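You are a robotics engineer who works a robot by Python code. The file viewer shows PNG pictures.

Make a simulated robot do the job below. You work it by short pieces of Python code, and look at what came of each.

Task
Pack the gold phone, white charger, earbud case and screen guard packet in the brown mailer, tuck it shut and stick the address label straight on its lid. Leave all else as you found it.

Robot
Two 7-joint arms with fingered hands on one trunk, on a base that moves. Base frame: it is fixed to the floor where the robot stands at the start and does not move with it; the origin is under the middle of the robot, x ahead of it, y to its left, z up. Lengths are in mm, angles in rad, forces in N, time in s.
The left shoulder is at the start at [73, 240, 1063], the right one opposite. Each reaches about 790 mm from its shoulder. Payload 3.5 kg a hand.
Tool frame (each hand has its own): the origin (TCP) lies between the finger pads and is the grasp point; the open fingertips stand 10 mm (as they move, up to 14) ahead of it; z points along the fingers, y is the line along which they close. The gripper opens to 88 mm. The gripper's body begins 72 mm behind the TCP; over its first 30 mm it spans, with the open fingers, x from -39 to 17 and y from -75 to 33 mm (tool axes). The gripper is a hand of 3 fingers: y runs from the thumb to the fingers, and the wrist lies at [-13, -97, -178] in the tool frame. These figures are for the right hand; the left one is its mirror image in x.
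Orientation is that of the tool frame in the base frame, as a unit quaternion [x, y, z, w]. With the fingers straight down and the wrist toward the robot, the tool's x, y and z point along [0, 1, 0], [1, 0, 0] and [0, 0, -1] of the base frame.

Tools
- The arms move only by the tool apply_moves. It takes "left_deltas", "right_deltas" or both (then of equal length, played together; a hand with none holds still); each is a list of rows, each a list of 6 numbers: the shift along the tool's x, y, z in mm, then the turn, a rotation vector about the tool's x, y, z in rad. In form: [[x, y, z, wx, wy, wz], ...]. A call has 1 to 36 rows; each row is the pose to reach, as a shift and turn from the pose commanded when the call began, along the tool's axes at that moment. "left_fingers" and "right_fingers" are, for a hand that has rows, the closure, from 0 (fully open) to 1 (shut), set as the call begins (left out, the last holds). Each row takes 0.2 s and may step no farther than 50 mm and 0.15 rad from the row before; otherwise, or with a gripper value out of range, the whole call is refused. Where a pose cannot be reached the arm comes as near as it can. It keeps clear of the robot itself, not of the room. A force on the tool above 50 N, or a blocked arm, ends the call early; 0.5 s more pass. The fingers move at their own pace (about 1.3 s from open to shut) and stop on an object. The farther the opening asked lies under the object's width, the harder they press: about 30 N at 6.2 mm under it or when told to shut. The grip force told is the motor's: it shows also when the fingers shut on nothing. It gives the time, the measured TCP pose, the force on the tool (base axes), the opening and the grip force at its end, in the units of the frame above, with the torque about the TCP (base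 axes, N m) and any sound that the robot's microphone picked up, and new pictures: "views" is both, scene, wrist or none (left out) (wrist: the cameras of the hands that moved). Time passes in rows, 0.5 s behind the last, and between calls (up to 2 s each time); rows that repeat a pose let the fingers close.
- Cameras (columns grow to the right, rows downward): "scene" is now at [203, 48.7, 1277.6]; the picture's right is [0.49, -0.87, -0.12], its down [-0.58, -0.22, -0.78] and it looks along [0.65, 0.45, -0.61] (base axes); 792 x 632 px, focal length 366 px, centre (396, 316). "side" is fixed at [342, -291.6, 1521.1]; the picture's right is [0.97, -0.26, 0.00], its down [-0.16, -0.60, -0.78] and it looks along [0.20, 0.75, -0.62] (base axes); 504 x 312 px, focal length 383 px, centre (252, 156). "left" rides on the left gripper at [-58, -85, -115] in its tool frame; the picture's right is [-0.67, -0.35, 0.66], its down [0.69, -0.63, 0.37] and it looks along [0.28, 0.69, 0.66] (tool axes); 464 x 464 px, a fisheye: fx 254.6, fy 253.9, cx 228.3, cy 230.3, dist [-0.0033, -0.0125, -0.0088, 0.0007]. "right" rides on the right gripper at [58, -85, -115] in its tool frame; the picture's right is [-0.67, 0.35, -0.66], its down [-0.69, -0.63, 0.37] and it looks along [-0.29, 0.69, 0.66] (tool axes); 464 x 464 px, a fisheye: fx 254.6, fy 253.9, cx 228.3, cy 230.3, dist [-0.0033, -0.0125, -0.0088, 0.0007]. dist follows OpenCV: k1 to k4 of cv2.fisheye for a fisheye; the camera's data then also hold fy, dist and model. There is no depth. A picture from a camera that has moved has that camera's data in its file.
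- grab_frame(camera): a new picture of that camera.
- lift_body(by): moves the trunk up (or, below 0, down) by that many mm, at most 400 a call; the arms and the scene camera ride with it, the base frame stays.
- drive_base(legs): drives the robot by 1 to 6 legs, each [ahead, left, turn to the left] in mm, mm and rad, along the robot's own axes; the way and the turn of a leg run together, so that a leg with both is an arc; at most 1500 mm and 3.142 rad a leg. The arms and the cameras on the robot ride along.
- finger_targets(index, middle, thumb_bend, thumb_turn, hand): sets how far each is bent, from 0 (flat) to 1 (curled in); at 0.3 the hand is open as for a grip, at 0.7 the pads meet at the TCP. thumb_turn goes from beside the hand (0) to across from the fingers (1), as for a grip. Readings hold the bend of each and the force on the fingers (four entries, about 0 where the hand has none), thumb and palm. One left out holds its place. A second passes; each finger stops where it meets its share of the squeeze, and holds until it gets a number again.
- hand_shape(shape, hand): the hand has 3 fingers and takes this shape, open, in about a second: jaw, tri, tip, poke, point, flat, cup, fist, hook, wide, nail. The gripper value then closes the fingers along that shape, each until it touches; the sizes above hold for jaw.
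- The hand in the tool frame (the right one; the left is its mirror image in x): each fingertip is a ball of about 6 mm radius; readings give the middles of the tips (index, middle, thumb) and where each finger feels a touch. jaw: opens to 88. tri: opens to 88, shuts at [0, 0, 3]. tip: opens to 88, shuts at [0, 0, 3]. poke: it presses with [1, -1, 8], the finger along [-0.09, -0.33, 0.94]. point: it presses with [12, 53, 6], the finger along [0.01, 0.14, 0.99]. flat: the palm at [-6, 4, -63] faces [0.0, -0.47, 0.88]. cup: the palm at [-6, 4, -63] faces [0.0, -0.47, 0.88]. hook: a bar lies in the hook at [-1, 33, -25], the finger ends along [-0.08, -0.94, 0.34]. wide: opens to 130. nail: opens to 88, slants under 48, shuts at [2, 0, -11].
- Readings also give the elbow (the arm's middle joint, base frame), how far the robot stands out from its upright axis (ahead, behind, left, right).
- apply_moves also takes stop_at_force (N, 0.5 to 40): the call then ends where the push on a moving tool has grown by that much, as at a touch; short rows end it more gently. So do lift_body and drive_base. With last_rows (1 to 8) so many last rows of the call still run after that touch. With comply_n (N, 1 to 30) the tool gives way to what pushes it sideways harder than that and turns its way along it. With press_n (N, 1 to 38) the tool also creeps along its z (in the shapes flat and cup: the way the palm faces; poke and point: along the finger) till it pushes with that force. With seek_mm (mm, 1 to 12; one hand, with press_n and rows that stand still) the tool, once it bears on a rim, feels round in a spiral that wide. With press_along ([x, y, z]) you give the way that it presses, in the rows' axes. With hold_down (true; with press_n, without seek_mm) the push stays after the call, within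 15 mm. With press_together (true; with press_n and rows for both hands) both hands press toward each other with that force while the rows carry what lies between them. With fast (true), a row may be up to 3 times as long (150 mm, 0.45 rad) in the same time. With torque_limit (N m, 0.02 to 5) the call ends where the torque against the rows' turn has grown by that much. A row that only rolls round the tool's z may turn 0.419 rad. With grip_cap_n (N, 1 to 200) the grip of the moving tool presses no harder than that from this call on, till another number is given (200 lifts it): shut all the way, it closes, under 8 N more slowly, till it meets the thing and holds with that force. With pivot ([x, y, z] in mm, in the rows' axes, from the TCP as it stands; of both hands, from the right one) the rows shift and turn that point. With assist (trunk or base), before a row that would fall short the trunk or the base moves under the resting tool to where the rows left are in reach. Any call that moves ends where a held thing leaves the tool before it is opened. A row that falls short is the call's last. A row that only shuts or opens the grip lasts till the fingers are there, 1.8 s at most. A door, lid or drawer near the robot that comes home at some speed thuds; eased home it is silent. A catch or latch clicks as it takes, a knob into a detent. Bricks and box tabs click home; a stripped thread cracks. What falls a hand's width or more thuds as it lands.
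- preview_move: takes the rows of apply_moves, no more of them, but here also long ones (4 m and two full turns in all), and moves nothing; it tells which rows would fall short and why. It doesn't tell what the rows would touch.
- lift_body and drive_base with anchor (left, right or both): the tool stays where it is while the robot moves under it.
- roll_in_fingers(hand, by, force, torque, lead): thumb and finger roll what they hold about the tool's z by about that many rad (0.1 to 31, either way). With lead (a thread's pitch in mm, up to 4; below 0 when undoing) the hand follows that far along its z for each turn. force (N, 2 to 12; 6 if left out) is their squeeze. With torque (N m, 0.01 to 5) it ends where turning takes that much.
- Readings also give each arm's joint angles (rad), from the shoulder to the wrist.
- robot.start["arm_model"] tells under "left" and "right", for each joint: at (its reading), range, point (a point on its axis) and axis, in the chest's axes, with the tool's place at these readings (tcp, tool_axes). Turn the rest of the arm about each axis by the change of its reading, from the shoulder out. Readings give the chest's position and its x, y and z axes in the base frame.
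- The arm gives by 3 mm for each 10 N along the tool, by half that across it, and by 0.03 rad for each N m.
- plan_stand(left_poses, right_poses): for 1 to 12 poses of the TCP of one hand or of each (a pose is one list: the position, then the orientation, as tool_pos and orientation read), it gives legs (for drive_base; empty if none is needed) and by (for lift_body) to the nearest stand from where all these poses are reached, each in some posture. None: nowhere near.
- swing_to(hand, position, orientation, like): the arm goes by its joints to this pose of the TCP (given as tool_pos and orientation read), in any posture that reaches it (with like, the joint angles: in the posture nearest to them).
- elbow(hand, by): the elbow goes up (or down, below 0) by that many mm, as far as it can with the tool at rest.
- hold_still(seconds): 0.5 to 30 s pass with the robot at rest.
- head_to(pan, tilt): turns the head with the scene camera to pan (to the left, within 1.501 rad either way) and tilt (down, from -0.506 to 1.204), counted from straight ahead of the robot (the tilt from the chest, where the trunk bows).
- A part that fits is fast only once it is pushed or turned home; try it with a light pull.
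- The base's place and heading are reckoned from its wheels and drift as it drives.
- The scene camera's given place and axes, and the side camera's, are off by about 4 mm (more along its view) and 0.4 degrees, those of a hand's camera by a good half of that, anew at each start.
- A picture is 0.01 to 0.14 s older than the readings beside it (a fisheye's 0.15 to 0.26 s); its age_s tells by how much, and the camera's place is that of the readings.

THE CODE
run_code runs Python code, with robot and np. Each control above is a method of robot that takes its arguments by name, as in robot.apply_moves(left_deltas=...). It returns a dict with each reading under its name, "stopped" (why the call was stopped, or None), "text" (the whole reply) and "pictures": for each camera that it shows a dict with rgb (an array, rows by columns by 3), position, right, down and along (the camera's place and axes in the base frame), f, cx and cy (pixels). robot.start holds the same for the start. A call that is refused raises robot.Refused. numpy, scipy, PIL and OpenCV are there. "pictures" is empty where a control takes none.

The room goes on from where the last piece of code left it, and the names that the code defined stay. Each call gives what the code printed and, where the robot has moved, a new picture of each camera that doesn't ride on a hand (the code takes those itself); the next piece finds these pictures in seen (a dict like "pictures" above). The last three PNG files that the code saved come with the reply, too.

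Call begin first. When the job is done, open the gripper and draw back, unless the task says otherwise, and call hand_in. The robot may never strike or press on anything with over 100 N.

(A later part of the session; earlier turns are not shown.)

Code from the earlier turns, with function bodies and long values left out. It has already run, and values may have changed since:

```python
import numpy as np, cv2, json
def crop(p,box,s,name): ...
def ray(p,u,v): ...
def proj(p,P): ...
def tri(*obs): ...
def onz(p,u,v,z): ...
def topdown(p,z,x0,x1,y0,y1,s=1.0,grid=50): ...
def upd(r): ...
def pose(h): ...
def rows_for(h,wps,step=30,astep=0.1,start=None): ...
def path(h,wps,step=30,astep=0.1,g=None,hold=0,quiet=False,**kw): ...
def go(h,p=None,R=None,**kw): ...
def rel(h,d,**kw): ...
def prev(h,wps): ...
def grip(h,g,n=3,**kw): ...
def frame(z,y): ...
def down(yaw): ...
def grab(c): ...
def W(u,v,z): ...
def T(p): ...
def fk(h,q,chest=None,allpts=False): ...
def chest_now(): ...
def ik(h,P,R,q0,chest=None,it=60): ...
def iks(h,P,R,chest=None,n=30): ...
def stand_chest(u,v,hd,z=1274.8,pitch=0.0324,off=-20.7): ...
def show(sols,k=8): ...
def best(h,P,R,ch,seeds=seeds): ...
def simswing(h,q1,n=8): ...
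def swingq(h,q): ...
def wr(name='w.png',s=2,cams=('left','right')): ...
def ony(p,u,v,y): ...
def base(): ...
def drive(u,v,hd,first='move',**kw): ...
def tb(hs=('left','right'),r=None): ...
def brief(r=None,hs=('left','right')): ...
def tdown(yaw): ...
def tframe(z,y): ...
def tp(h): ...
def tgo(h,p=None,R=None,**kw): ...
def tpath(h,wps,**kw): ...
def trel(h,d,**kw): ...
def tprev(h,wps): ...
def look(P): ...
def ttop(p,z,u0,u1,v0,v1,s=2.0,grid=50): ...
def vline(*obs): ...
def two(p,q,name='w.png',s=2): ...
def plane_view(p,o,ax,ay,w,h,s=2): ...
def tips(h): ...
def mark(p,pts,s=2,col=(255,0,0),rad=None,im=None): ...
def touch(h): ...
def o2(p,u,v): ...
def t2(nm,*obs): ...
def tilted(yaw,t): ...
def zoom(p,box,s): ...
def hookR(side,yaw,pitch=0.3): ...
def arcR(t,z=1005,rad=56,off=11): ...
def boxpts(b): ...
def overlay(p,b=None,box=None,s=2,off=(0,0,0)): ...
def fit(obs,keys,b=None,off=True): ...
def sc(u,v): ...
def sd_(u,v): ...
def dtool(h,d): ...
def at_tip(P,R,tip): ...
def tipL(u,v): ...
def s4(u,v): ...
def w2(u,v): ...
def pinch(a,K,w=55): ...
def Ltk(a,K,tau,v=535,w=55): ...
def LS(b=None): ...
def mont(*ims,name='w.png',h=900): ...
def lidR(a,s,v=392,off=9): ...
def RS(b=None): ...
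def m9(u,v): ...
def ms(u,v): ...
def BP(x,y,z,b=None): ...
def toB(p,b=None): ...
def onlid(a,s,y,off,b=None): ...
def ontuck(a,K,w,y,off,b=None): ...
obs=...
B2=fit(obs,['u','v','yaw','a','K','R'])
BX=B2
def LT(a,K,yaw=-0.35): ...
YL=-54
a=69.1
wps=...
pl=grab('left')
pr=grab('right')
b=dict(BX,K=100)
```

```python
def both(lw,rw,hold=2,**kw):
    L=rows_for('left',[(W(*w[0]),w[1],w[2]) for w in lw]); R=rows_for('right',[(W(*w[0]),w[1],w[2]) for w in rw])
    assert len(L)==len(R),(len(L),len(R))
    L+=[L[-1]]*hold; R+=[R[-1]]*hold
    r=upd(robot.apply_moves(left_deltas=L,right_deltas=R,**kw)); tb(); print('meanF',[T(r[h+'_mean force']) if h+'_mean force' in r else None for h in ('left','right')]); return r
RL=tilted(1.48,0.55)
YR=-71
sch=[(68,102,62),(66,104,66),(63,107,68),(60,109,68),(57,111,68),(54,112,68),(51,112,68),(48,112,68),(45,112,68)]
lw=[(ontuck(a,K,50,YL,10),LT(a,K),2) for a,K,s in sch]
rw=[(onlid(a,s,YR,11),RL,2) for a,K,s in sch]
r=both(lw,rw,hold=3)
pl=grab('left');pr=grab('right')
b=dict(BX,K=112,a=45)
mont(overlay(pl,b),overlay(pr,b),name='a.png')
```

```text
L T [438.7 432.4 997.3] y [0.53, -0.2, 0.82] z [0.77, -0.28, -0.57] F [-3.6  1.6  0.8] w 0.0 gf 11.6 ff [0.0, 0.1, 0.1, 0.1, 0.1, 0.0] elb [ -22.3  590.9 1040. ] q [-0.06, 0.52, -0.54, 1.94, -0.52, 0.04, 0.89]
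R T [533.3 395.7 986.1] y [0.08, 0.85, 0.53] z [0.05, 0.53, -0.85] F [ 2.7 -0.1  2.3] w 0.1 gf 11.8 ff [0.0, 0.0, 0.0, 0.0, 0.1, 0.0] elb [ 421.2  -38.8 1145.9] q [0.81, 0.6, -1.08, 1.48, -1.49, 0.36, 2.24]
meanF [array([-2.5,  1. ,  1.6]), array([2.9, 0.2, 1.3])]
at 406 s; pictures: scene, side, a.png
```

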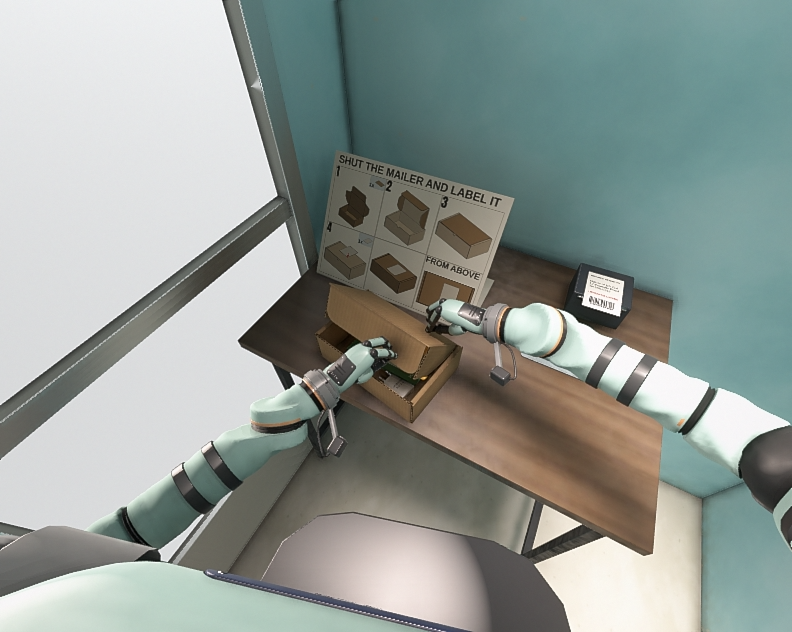

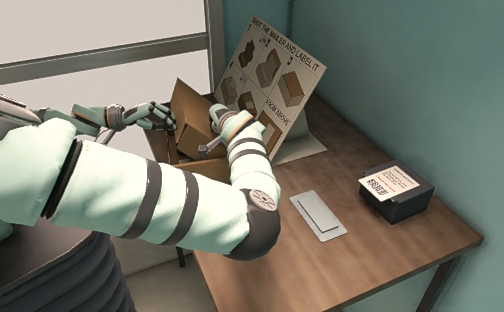

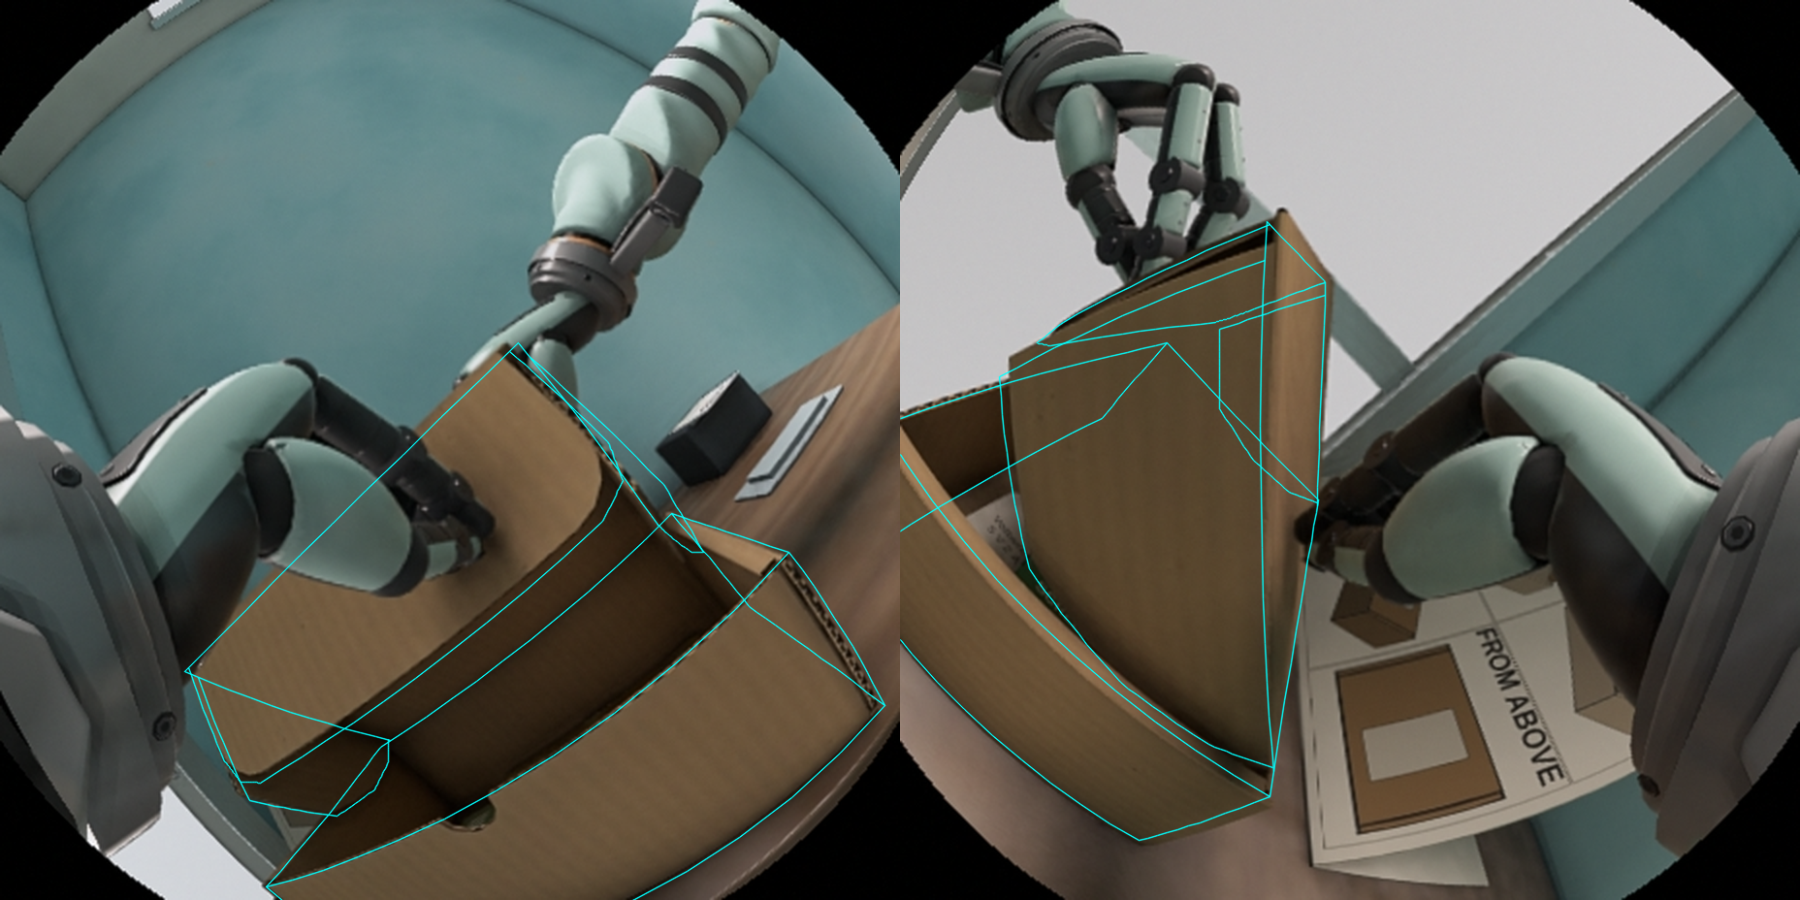

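```python
obs=[(pl,'FR',*m9(786,552)),(pl,'FRb',*m9(882,708)),(pl,'FL',*m9(266,886)),(pl,'cR',*m9(511,343)),(pl,'kR3',*m9(590,512)),(pl,'kL3',*m9(258,775)),(pl,'kL0',*m9(197,665)),
     (pr,'BR',*m9(1268,793)),(pr,'BRb',*m9(1142,840)),(pr,'cR',*m9(1280,213)),(pr,'dR4',*m9(1008,357))]
B3=fit(obs,['u','v','yaw','a','K','R'],b=b)
print(toB(tp('right'),B3),toB(tp('left'),B3)); touch('left')
sch=[(42,112,68),(39,112,68),(36,112,68),(33,112,68),(30,112,68)]
lw=[(ontuck(a,K,50,YL,10),LT(a,K),2) for a,K,s in sch]
rw=[(onlid(a,s,YR,10.5),RL,2) for a,K,s in sch]
r=both(lw,rw,hold=3)
pl=grab('left');pr=grab('right')
b=dict(BX,K=112,a=31)
mont(overlay(pl,b),overlay(pr,b),name='a.png')
```

```text
{'u': 584.4, 'v': 459.518, 'yaw': -0.195, 'a': 46.144, 'K': 110.614, 'R': 91.785} rms 1.22 offs [ 1.  -0.3 -0.2 -1.   0.3  1.5]
[-37.8 -72.5  54.1] [-137.6  -54.8   65.3]
   tips [[-6.0, 1.7, 3.0], [9.5, 0.7, 2.0], [0.5, -0.3, 0.5]] touch None mean [-2.6, 0.58, 1.57] tq [0.01, -0.01, 0.02]
L T [426.4 434.2 960.8] y [0.45, -0.16, 0.88] z [0.82, -0.3, -0.48] F [-3.3  0.5  0.8] w 0.0 gf 12.4 ff [0.0, 0.0, 0.0, 0.0, 0.0, 0.0] elb [ -39.8  539.4 1024.1] q [-0.16, 0.34, -0.42, 1.75, -0.61, 0.41, 0.65]
R T [518.2 401.4 975.1] y [0.07, 0.85, 0.52] z [0.05, 0.52, -0.85] F [1.3 0.4 2.2] w 0.1 gf 12.3 ff [0.0, 0.0, 0.0, 0.0, 0.0, 0.1] elb [ 421.8  -36.9 1149.8] q [0.81, 0.6, -1.14, 1.51, -1.57, 0.29, 2.36]
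meanF [array([-3.5,  0.3,  1.4]), array([1.7, 0.2, 1.6])]
at 409 s; pictures: scene, side, a.png
```

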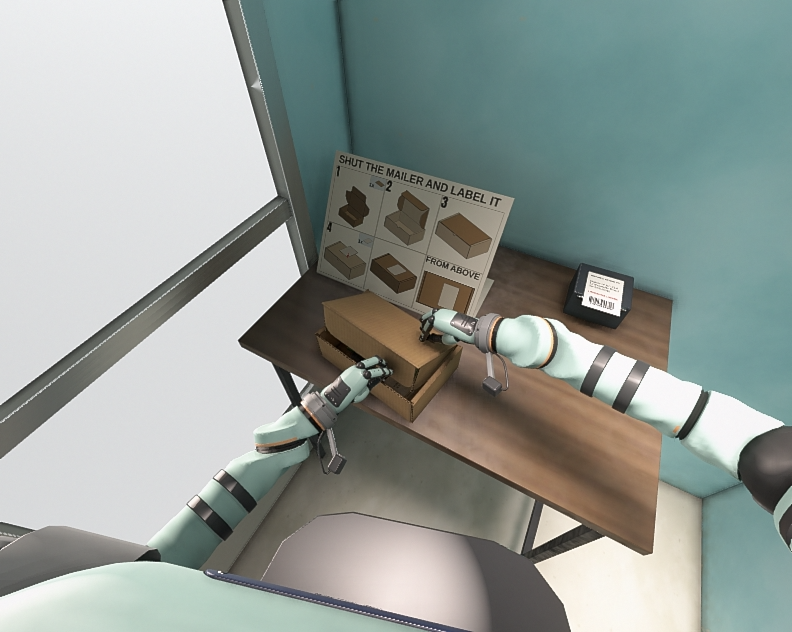

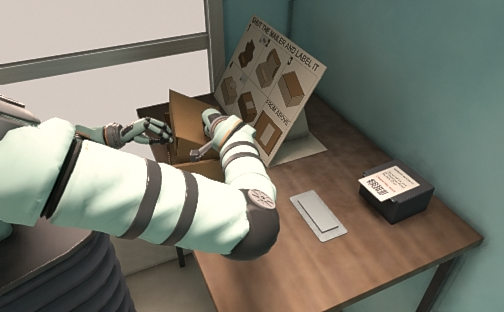

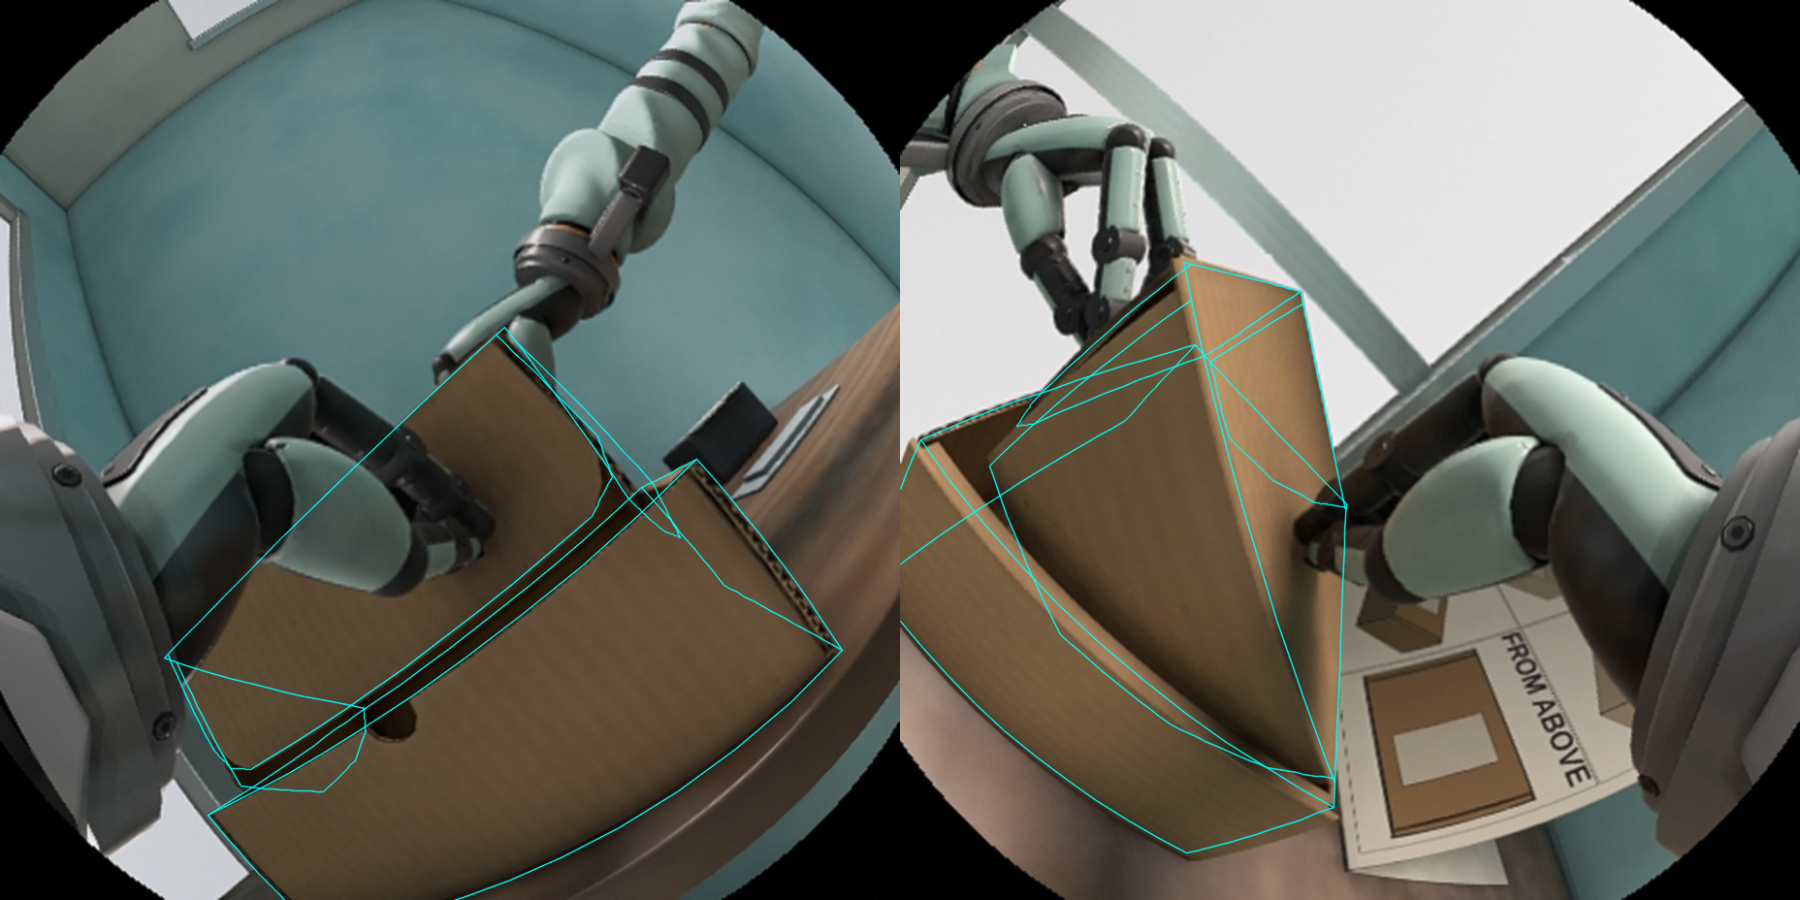

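```python
sch=[(28,112,68,48),(26,112,68,45),(24,111,68,41),(22,109,68,36)]
lw=[(ontuck(a,K,w,YL,10),LT(30,112),2) for a,K,s,w in sch]
rw=[(onlid(a,s,YR,10.0),RL,2) for a,K,s,w in sch]
print([np.round(toB(w[0]),1) for w in lw])
r=both(lw,rw,hold=3)
pl=grab('left');pr=grab('right')
b=dict(BX,K=109,a=22.5)
mont(overlay(pl,b),overlay(pr,b),name='a.png')
```

```text
[array([-150.1,  -54. ,   25.1]), array([-150.6,  -54. ,   22.9]), array([-151.9,  -54. ,   21.8]), array([-153.7,  -54. ,   21.9])]
L T [424.5 434.  953.8] y [0.45, -0.16, 0.88] z [0.83, -0.3, -0.48] F [-2.9  0.3 -1. ] w 0.0 gf 11.9 ff [0.1, 0.0, 0.1, 0.0, 0.0, 0.0] elb [ -42.2  526.2 1024.1] q [-0.18, 0.31, -0.39, 1.73, -0.68, 0.46, 0.66]
R T [513.3 400.7 967.9] y [0.08, 0.85, 0.53] z [0.05, 0.53, -0.85] F [2.9 0.3 3. ] w 0.1 gf 11.7 ff [0.0, 0.1, 0.0, 0.1, 0.1, 0.0] elb [ 412.8  -37.8 1140.7] q [0.78, 0.58, -1.13, 1.5, -1.55, 0.28, 2.33]
meanF [array([-2. ,  0.6, -0.8]), array([ 3.5, -0.9,  4.3])]
at 411 s; pictures: scene, side, a.png
```

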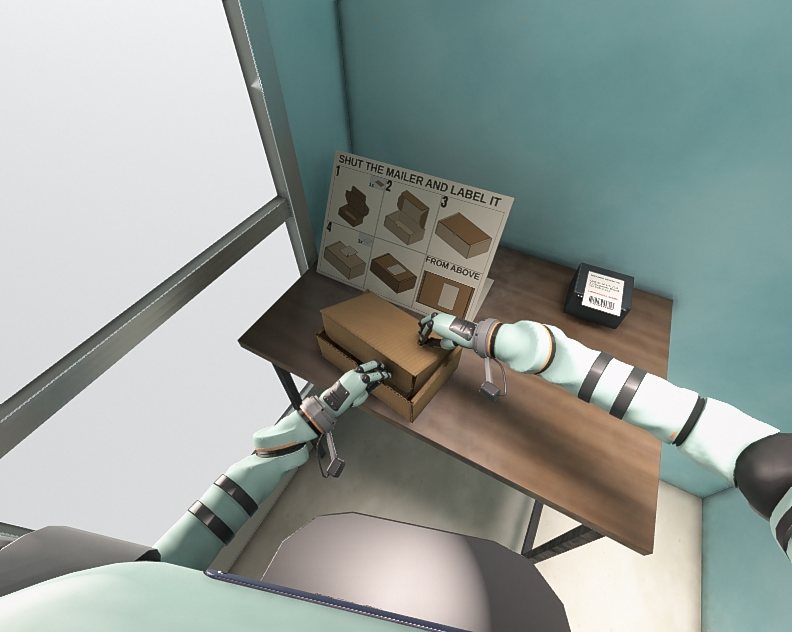

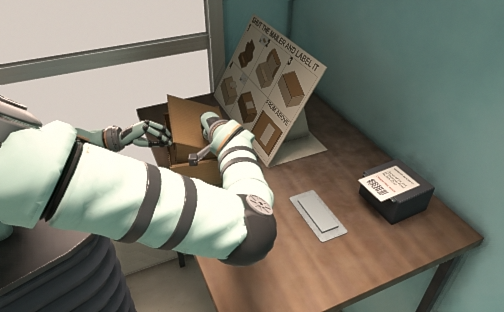

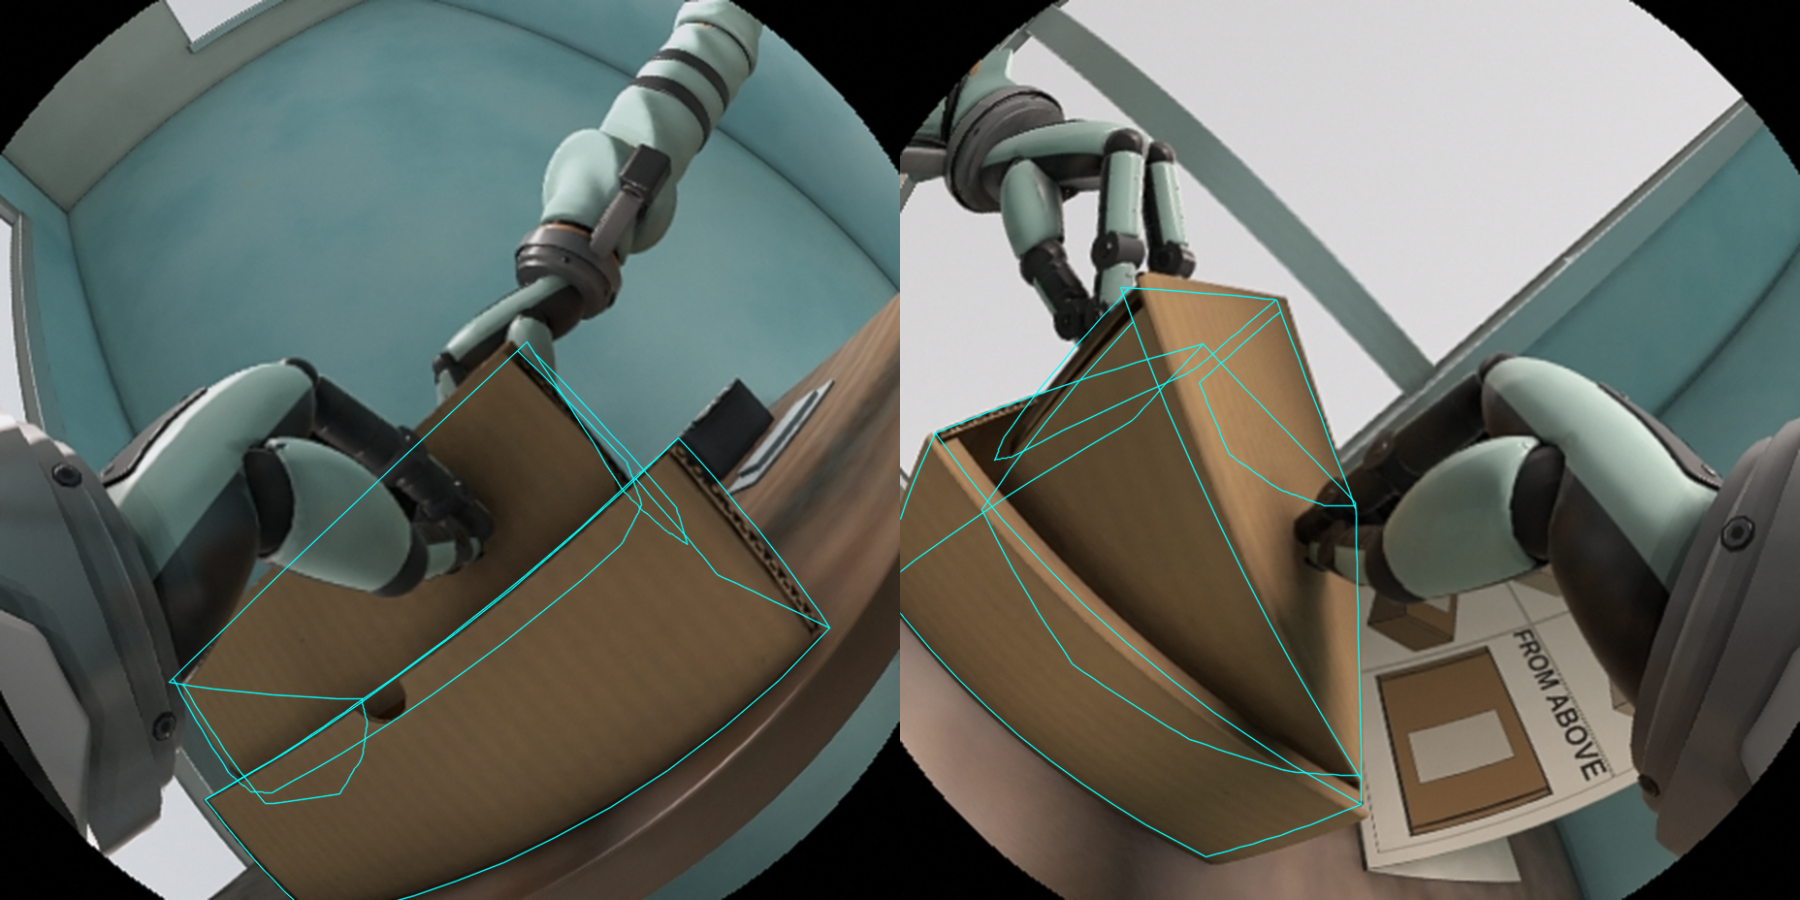

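```python
lw=[(BP(x,YL,z),LT(30,112),2) for x,z in [(-155,22),(-157,22),(-160,23),(-166,25)]]
rw=[(onlid(a,s,YR,10.0),RL,2) for a,s in [(20,67),(18,66),(16,65),(14,64)]]
r=both(lw,rw,hold=3)
pl=grab('left');pr=grab('right')
b=dict(BX,K=101,a=16)
mont(overlay(pl,b),overlay(pr,b),name='a.png')
```

```text
L T [411.1 438.4 958. ] y [0.45, -0.16, 0.88] z [0.82, -0.3, -0.48] F [0.1 0.1 0. ] w 0.0 gf 12.1 ff [0.0, 0.2, 0.0, 0.0, 0.1, 0.0] elb [ -54.7  535.5 1025.9] q [-0.22, 0.34, -0.39, 1.78, -0.67, 0.45, 0.67]
R T [509.7 400.  957.5] y [0.08, 0.85, 0.52] z [0.04, 0.52, -0.86] F [-0.1  0.9  4. ] w 0.1 gf 11.9 ff [0.0, 0.0, 0.0, 0.0, 0.1, 0.0] elb [ 409.6  -36.3 1135.4] q [0.77, 0.56, -1.13, 1.48, -1.54, 0.28, 2.29]
meanF [array([ 0.3, -0. ,  0.1]), array([-0.2,  0.2,  3.8])]
at 414 s; pictures: scene, side, a.png
```

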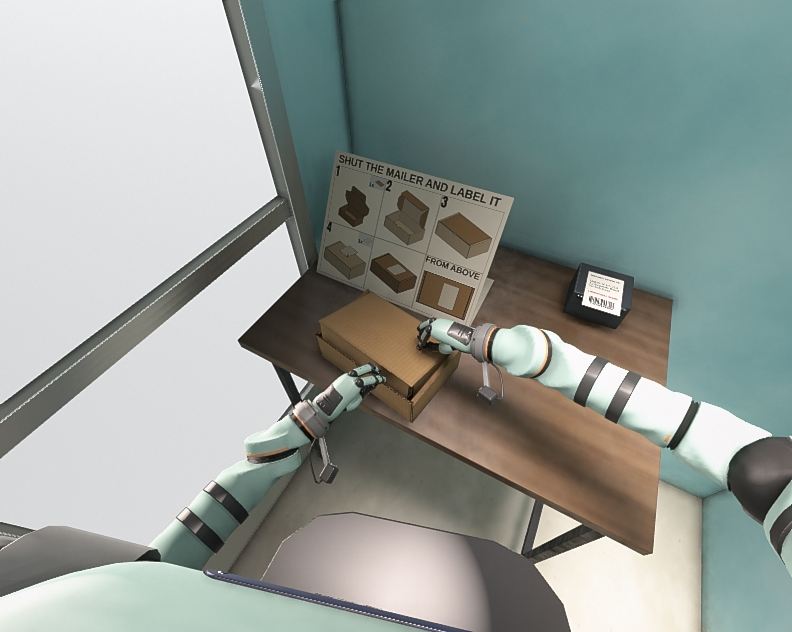

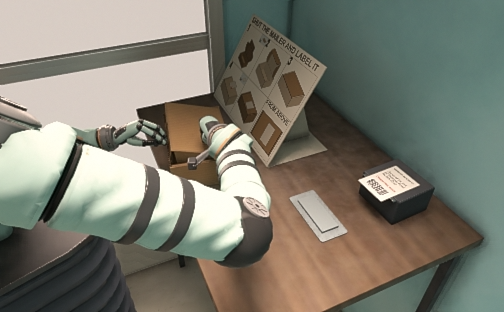

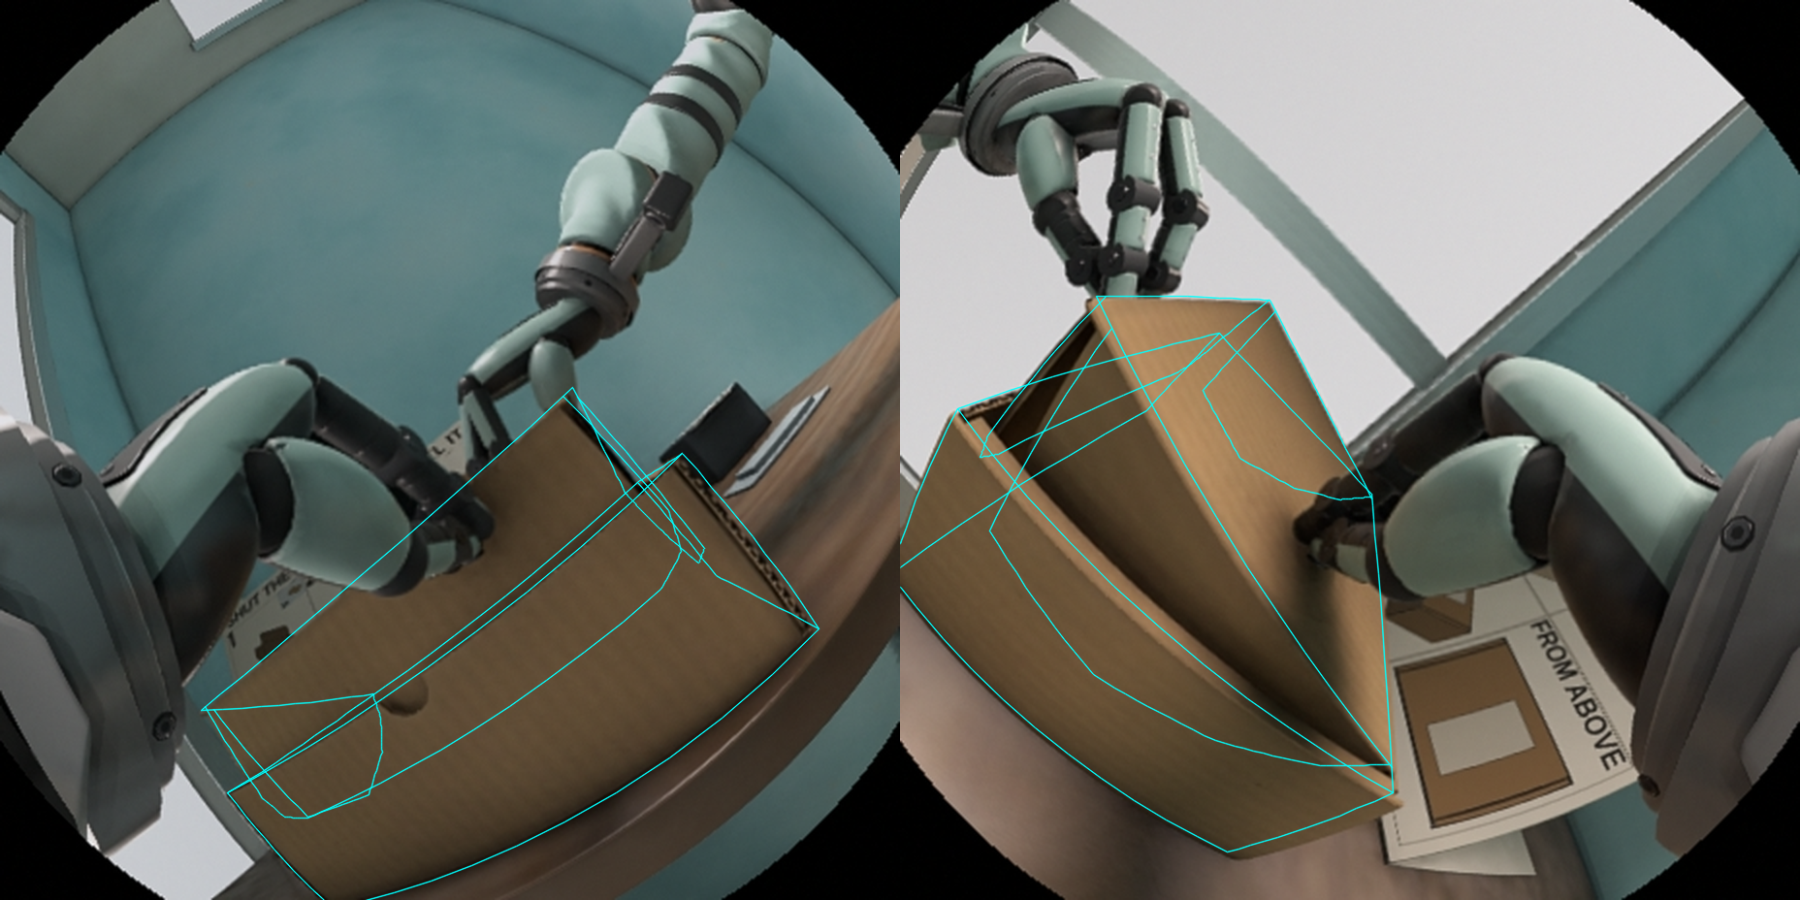

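```python
RLt=tilted(-0.3,0.65)
r=tpath('left',[(BP(-178,YL+10,60),tilted(-0.33,0.95)),(BP(-160,0,75),RLt),(BP(-131,15,60),RLt)],step=20)
r=tpath('left',[(onlid(a,134,15,10),RLt,1) for a in (18,17,16,15,14,13,12,11,10,9,8,7,6,5)],hold=2,stop_at_force=10); tb(); print(toB(tp('left')))
pl=grab('left');pr=grab('right')
b=dict(BX,K=95,a=5)
mont(overlay(pl,b),overlay(pr,b),name='a.png')
```

```text
L T [456.5 498.2 991.1] y [0.76, -0.24, 0.61] z [0.58, -0.18, -0.79] F [ 0.5 -0.5 -0.2] w 0.0 gf 11.6 ff [0.0, 0.0, 0.2, 0.0, 0.0, 0.0] elb [  34.1  701.6 1126.9] q [0.26, 0.92, -0.78, 2.0, -0.11, -0.36, 1.15]
L T [456.1 499.4 954.5] y [0.76, -0.24, 0.6] z [0.57, -0.18, -0.8] F [ 0.5 -0.2  1.1] w 0.0 gf 11.6 ff [0.0, 0.1, 0.1, 0.0, 0.1, 0.1] elb [  27.5  680.6 1104.7] q [0.21, 0.84, -0.76, 1.88, -0.19, -0.26, 1.1]
L T [456.1 499.4 954.5] y [0.76, -0.24, 0.6] z [0.57, -0.18, -0.8] F [ 0.5 -0.2  1.1] w 0.0 gf 11.6 ff [0.0, 0.1, 0.1, 0.0, 0.1, 0.1] elb [  27.5  680.6 1104.7] q [0.21, 0.84, -0.76, 1.88, -0.19, -0.26, 1.1]
R T [509.1 401.2 956.2] y [0.08, 0.85, 0.52] z [0.04, 0.52, -0.86] F [ 0.1 -0.3  0.6] w 0.1 gf 12.3 ff [0.0, 0.0, 0.0, 0.0, 0.0, 0.0] elb [ 409.6  -36.3 1135.4] q [0.77, 0.56, -1.13, 1.48, -1.54, 0.28, 2.29]
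[-132.6   15.3   22.5]
at 420 s; pictures: scene, side, a.png
```

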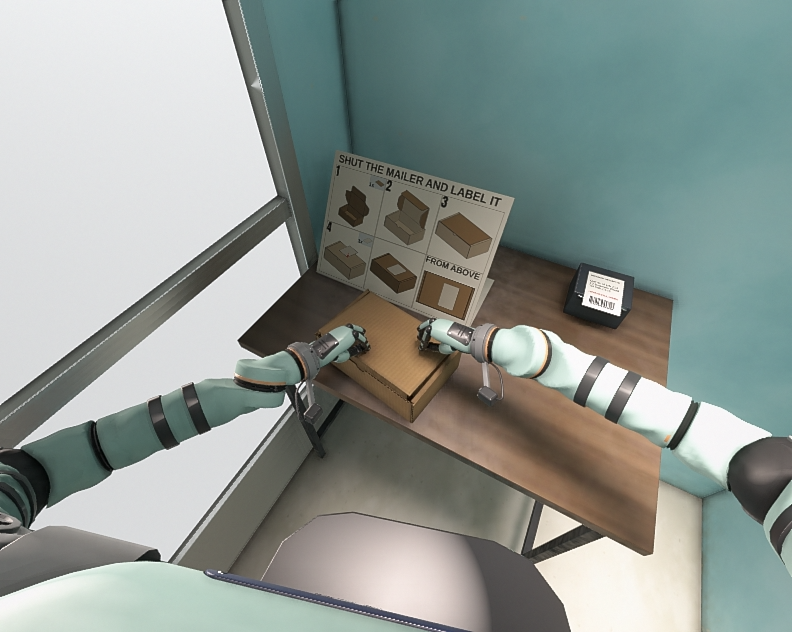

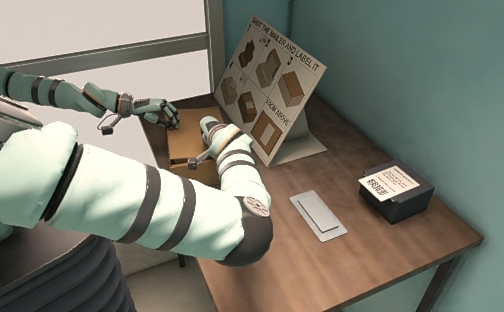

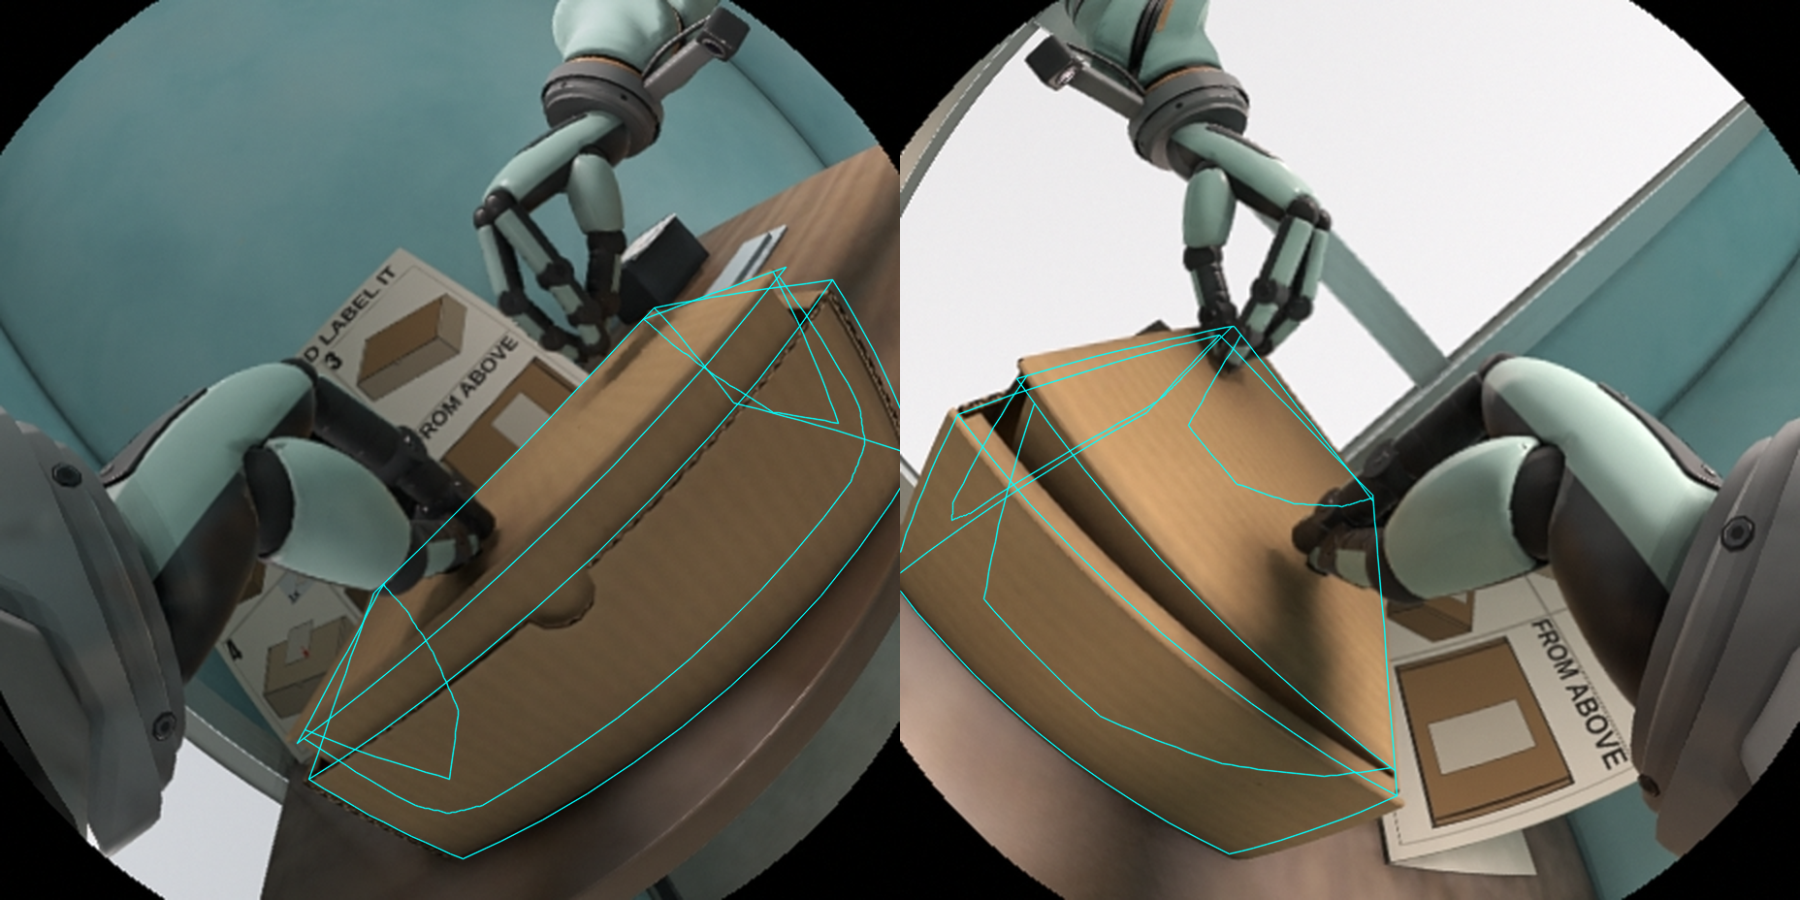

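```python
r=tpath('left',[(BP(-133,15,z),RLt,1) for z in np.arange(21,0,-1.5)],hold=2,stop_at_force=10); tb(); print(toB(tp('left')))
print(r['text'][:200] if r['stopped'] else '')
pl=grab('left');pr=grab('right')
b=dict(BX,K=90,a=0)
mont(pl['rgb'],pr['rgb'],name='a.png')
```

```text
L T [456.1 500.1 935.4] y [0.76, -0.23, 0.61] z [0.58, -0.18, -0.79] F [ 0.7 -0.7  7.4] w 0.0 gf 4.6 ff [0.0, 0.0, 0.0, 0.0, 0.0, 0.0] elb [  21.1  670.9 1092. ] q [0.17, 0.78, -0.74, 1.82, -0.26, -0.21, 1.07]
L T [456.1 500.1 935.4] y [0.76, -0.23, 0.61] z [0.58, -0.18, -0.79] F [ 0.7 -0.7  7.4] w 0.0 gf 4.6 ff [0.0, 0.0, 0.0, 0.0, 0.0, 0.0] elb [  21.1  670.9 1092. ] q [0.17, 0.78, -0.74, 1.82, -0.26, -0.21, 1.07]
R T [508.8 401.  956.3] y [0.08, 0.85, 0.52] z [0.04, 0.51, -0.86] F [ 0.6 -0.3 -0.1] w 0.1 gf 12.0 ff [0.0, 0.1, 0.0, 0.1, 0.1, 0.0] elb [ 409.6  -36.3 1135.4] q [0.77, 0.56, -1.13, 1.48, -1.54, 0.28, 2.29]
[-132.7   15.9    3.4]
at 425 s; pictures: scene, side, a.png
```

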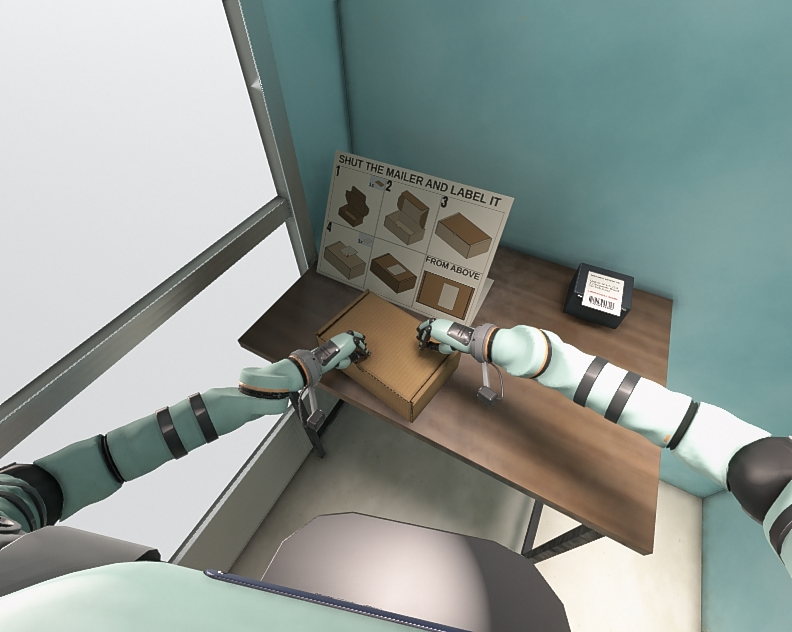

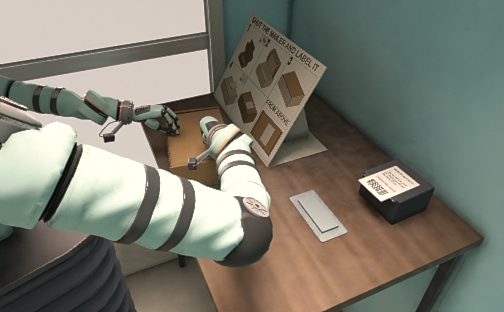

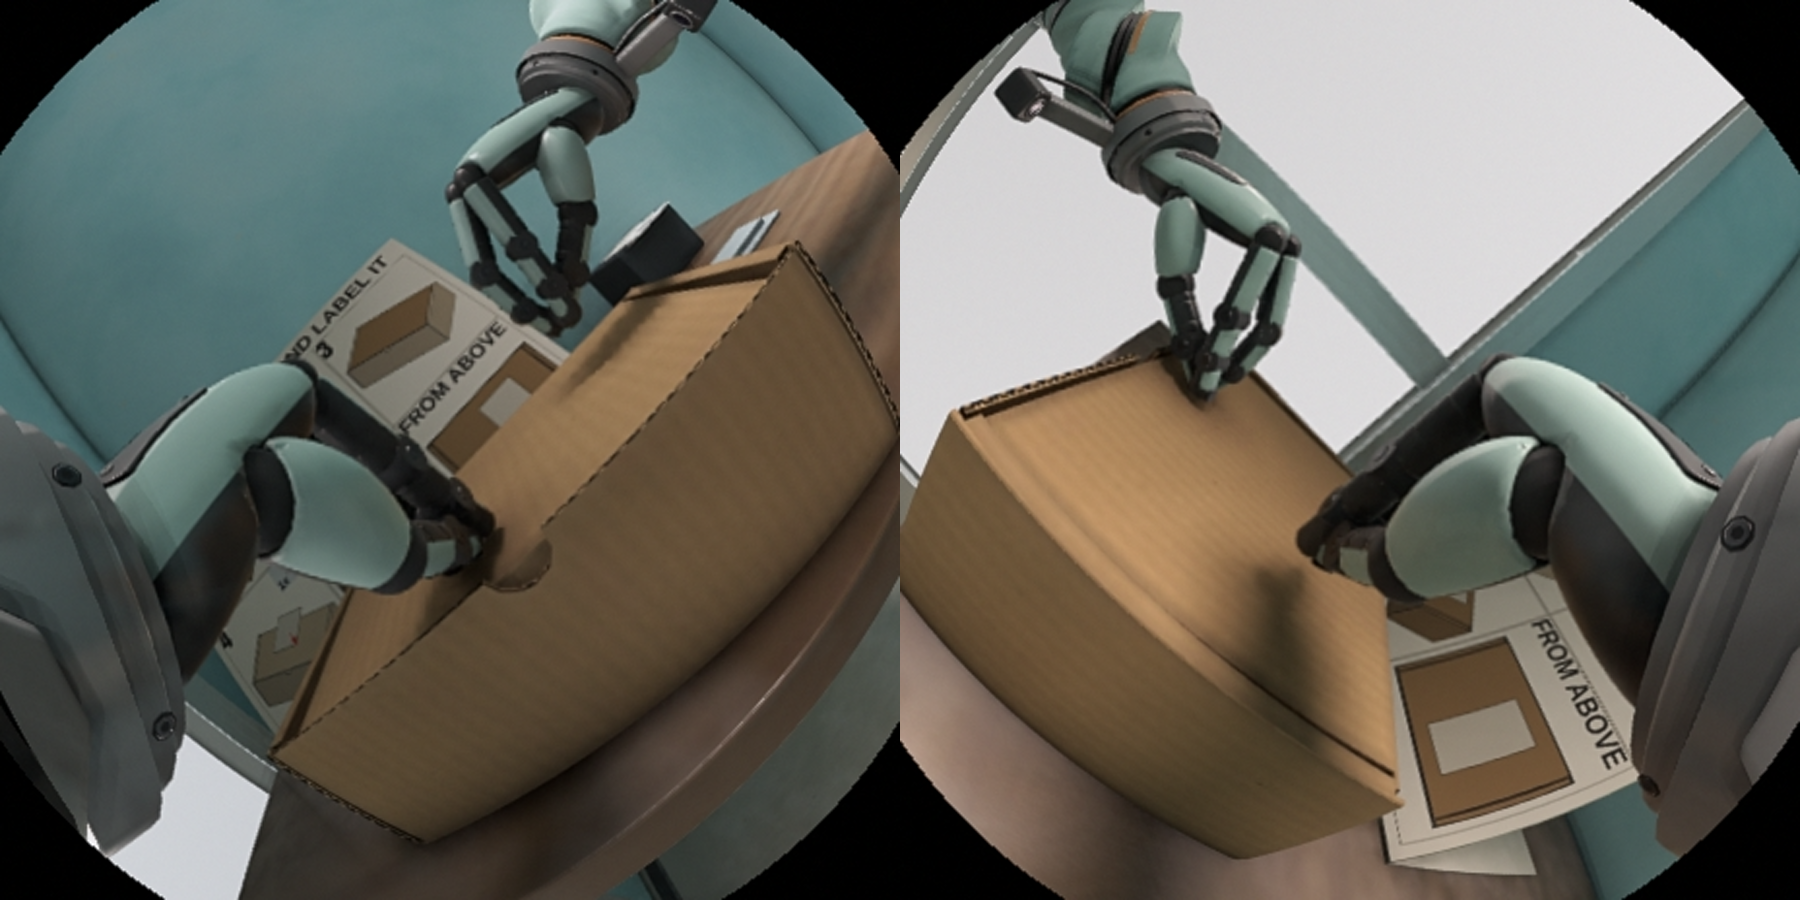

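```python
print(r['text'])
r=tpath('left',[(BP(-133,15,z),RLt,1) for z in (4,6,8,10,13,16,20,25,30,40)],hold=4); tb(); print(toB(tp('left')))
pl=grab('left');pr=grab('right')
mont(pl['rgb'],pr['rgb'],name='a.png')
```

```text
time_s: 424.6
left_tool_pos: [369.2, 567.3, 935.4]
left_orientation: [0.713, 0.623, 0.212, 0.241]
left_contact_force: [0.8, -0.6, 7.4]
left_mean force: [0.27, -0.06, 7.13]
left_ft_torque: [0.06, -0.08, 0.01]
left_grip_width: 0.0
left_grip_force: 4.6
left_shape: jaw
left_bend: [0.69, 0.72, 0.7, 1.0]
left_finger forces: [0.0, 0.0, 0.0, 0.0, 0.0, 0.0]
left_fingertips: [[-6.3, 3.1, 4.1], [10.3, -0.7, 3.4], [1.2, -2.3, 1.0]]
left_joint angles: [0.171, 0.784, -0.735, 1.822, -0.255, -0.206, 1.068]
left_elbow: [-87.7, 665.5, 1092.0]
right_tool_pos: [437.2, 478.0, 956.3]
right_orientation: [-0.035, 0.963, 0.268, -0.011]
right_contact_force: [0.6, -0.2, -0.1]
right_mean force: [0.14, 0.19, -0.11]
right_ft_torque: [-0.01, 0.0, 0.02]
right_grip_width: 0.1
right_grip_force: 12.0
right_shape: jaw
right_bend: [0.72, 0.7, 0.7, 1.0]
right_finger forces: [0.0, 0.1, 0.0, 0.1, 0.1, 0.0]
right_fingertips: [[3.7, -2.9, 1.8], [-8.9, 3.4, 3.8], [-3.2, 0.5, 0.6]]
right_joint angles: [0.771, 0.564, -1.133, 1.477, -1.541, 0.284, 2.29]
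right_elbow: [410.1, 30.4, 1135.4]
left joints allow a turn about the tool's z of: [4.538, -1.396]
trunk travel left (down, up): [-385.0, 70.0]
robot x, y, heading: [40.4, 235.5, 0.462]
stands out: [491.0, 259.0, 515.0, 421.0]
chest position: [14.9, 225.5, 1311.0]
chest axes: [[0.8936, 0.4486, -0.0152], [-0.4486, 0.8937, -0.0002], [0.0135, 0.007, 0.9999]]
head pan, tilt: [0.187, 0.866]
L T [455.4 498.2 968.6] y [0.76, -0.23, 0.61] z [0.58, -0.17, -0.79] F [ 0.5  0.2 -0.3] w 0.0 gf 12.0 ff [0.0, 0.2, 0.0, 0.0, 0.0, 0.0] elb [  27.3  687.3 1112.9] q [0.22, 0.87, -0.76, 1.94, -0.15, -0.32, 1.1]
L T [455.4 498.2 968.6] y [0.76, -0.23, 0.61] z [0.58, -0.17, -0.79] F [ 0.5  0.2 -0.3] w 0.0 gf 12.0 ff [0.0, 0.2, 0.0, 0.0, 0.0, 0.0] elb [  27.3  687.3 1112.9] q [0.22, 0.87, -0.76, 1.94, -0.15, -0.32, 1.1]
R T [509.2 401.4 956.2] y [0.08, 0.85, 0.52] z [0.04, 0.52, -0.86] F [ 0.1  0.3 -0.2] w 0.1 gf 12.3 ff [0.0, 0.2, 0.0, 0.0, 0.0, 0.0] elb [ 409.6  -36.3 1135.4] q [0.77, 0.56, -1.13, 1.48, -1.54, 0.28, 2.29]
[-133.1   13.9   36.6]
at 430 s; pictures: scene, side, a.png
```

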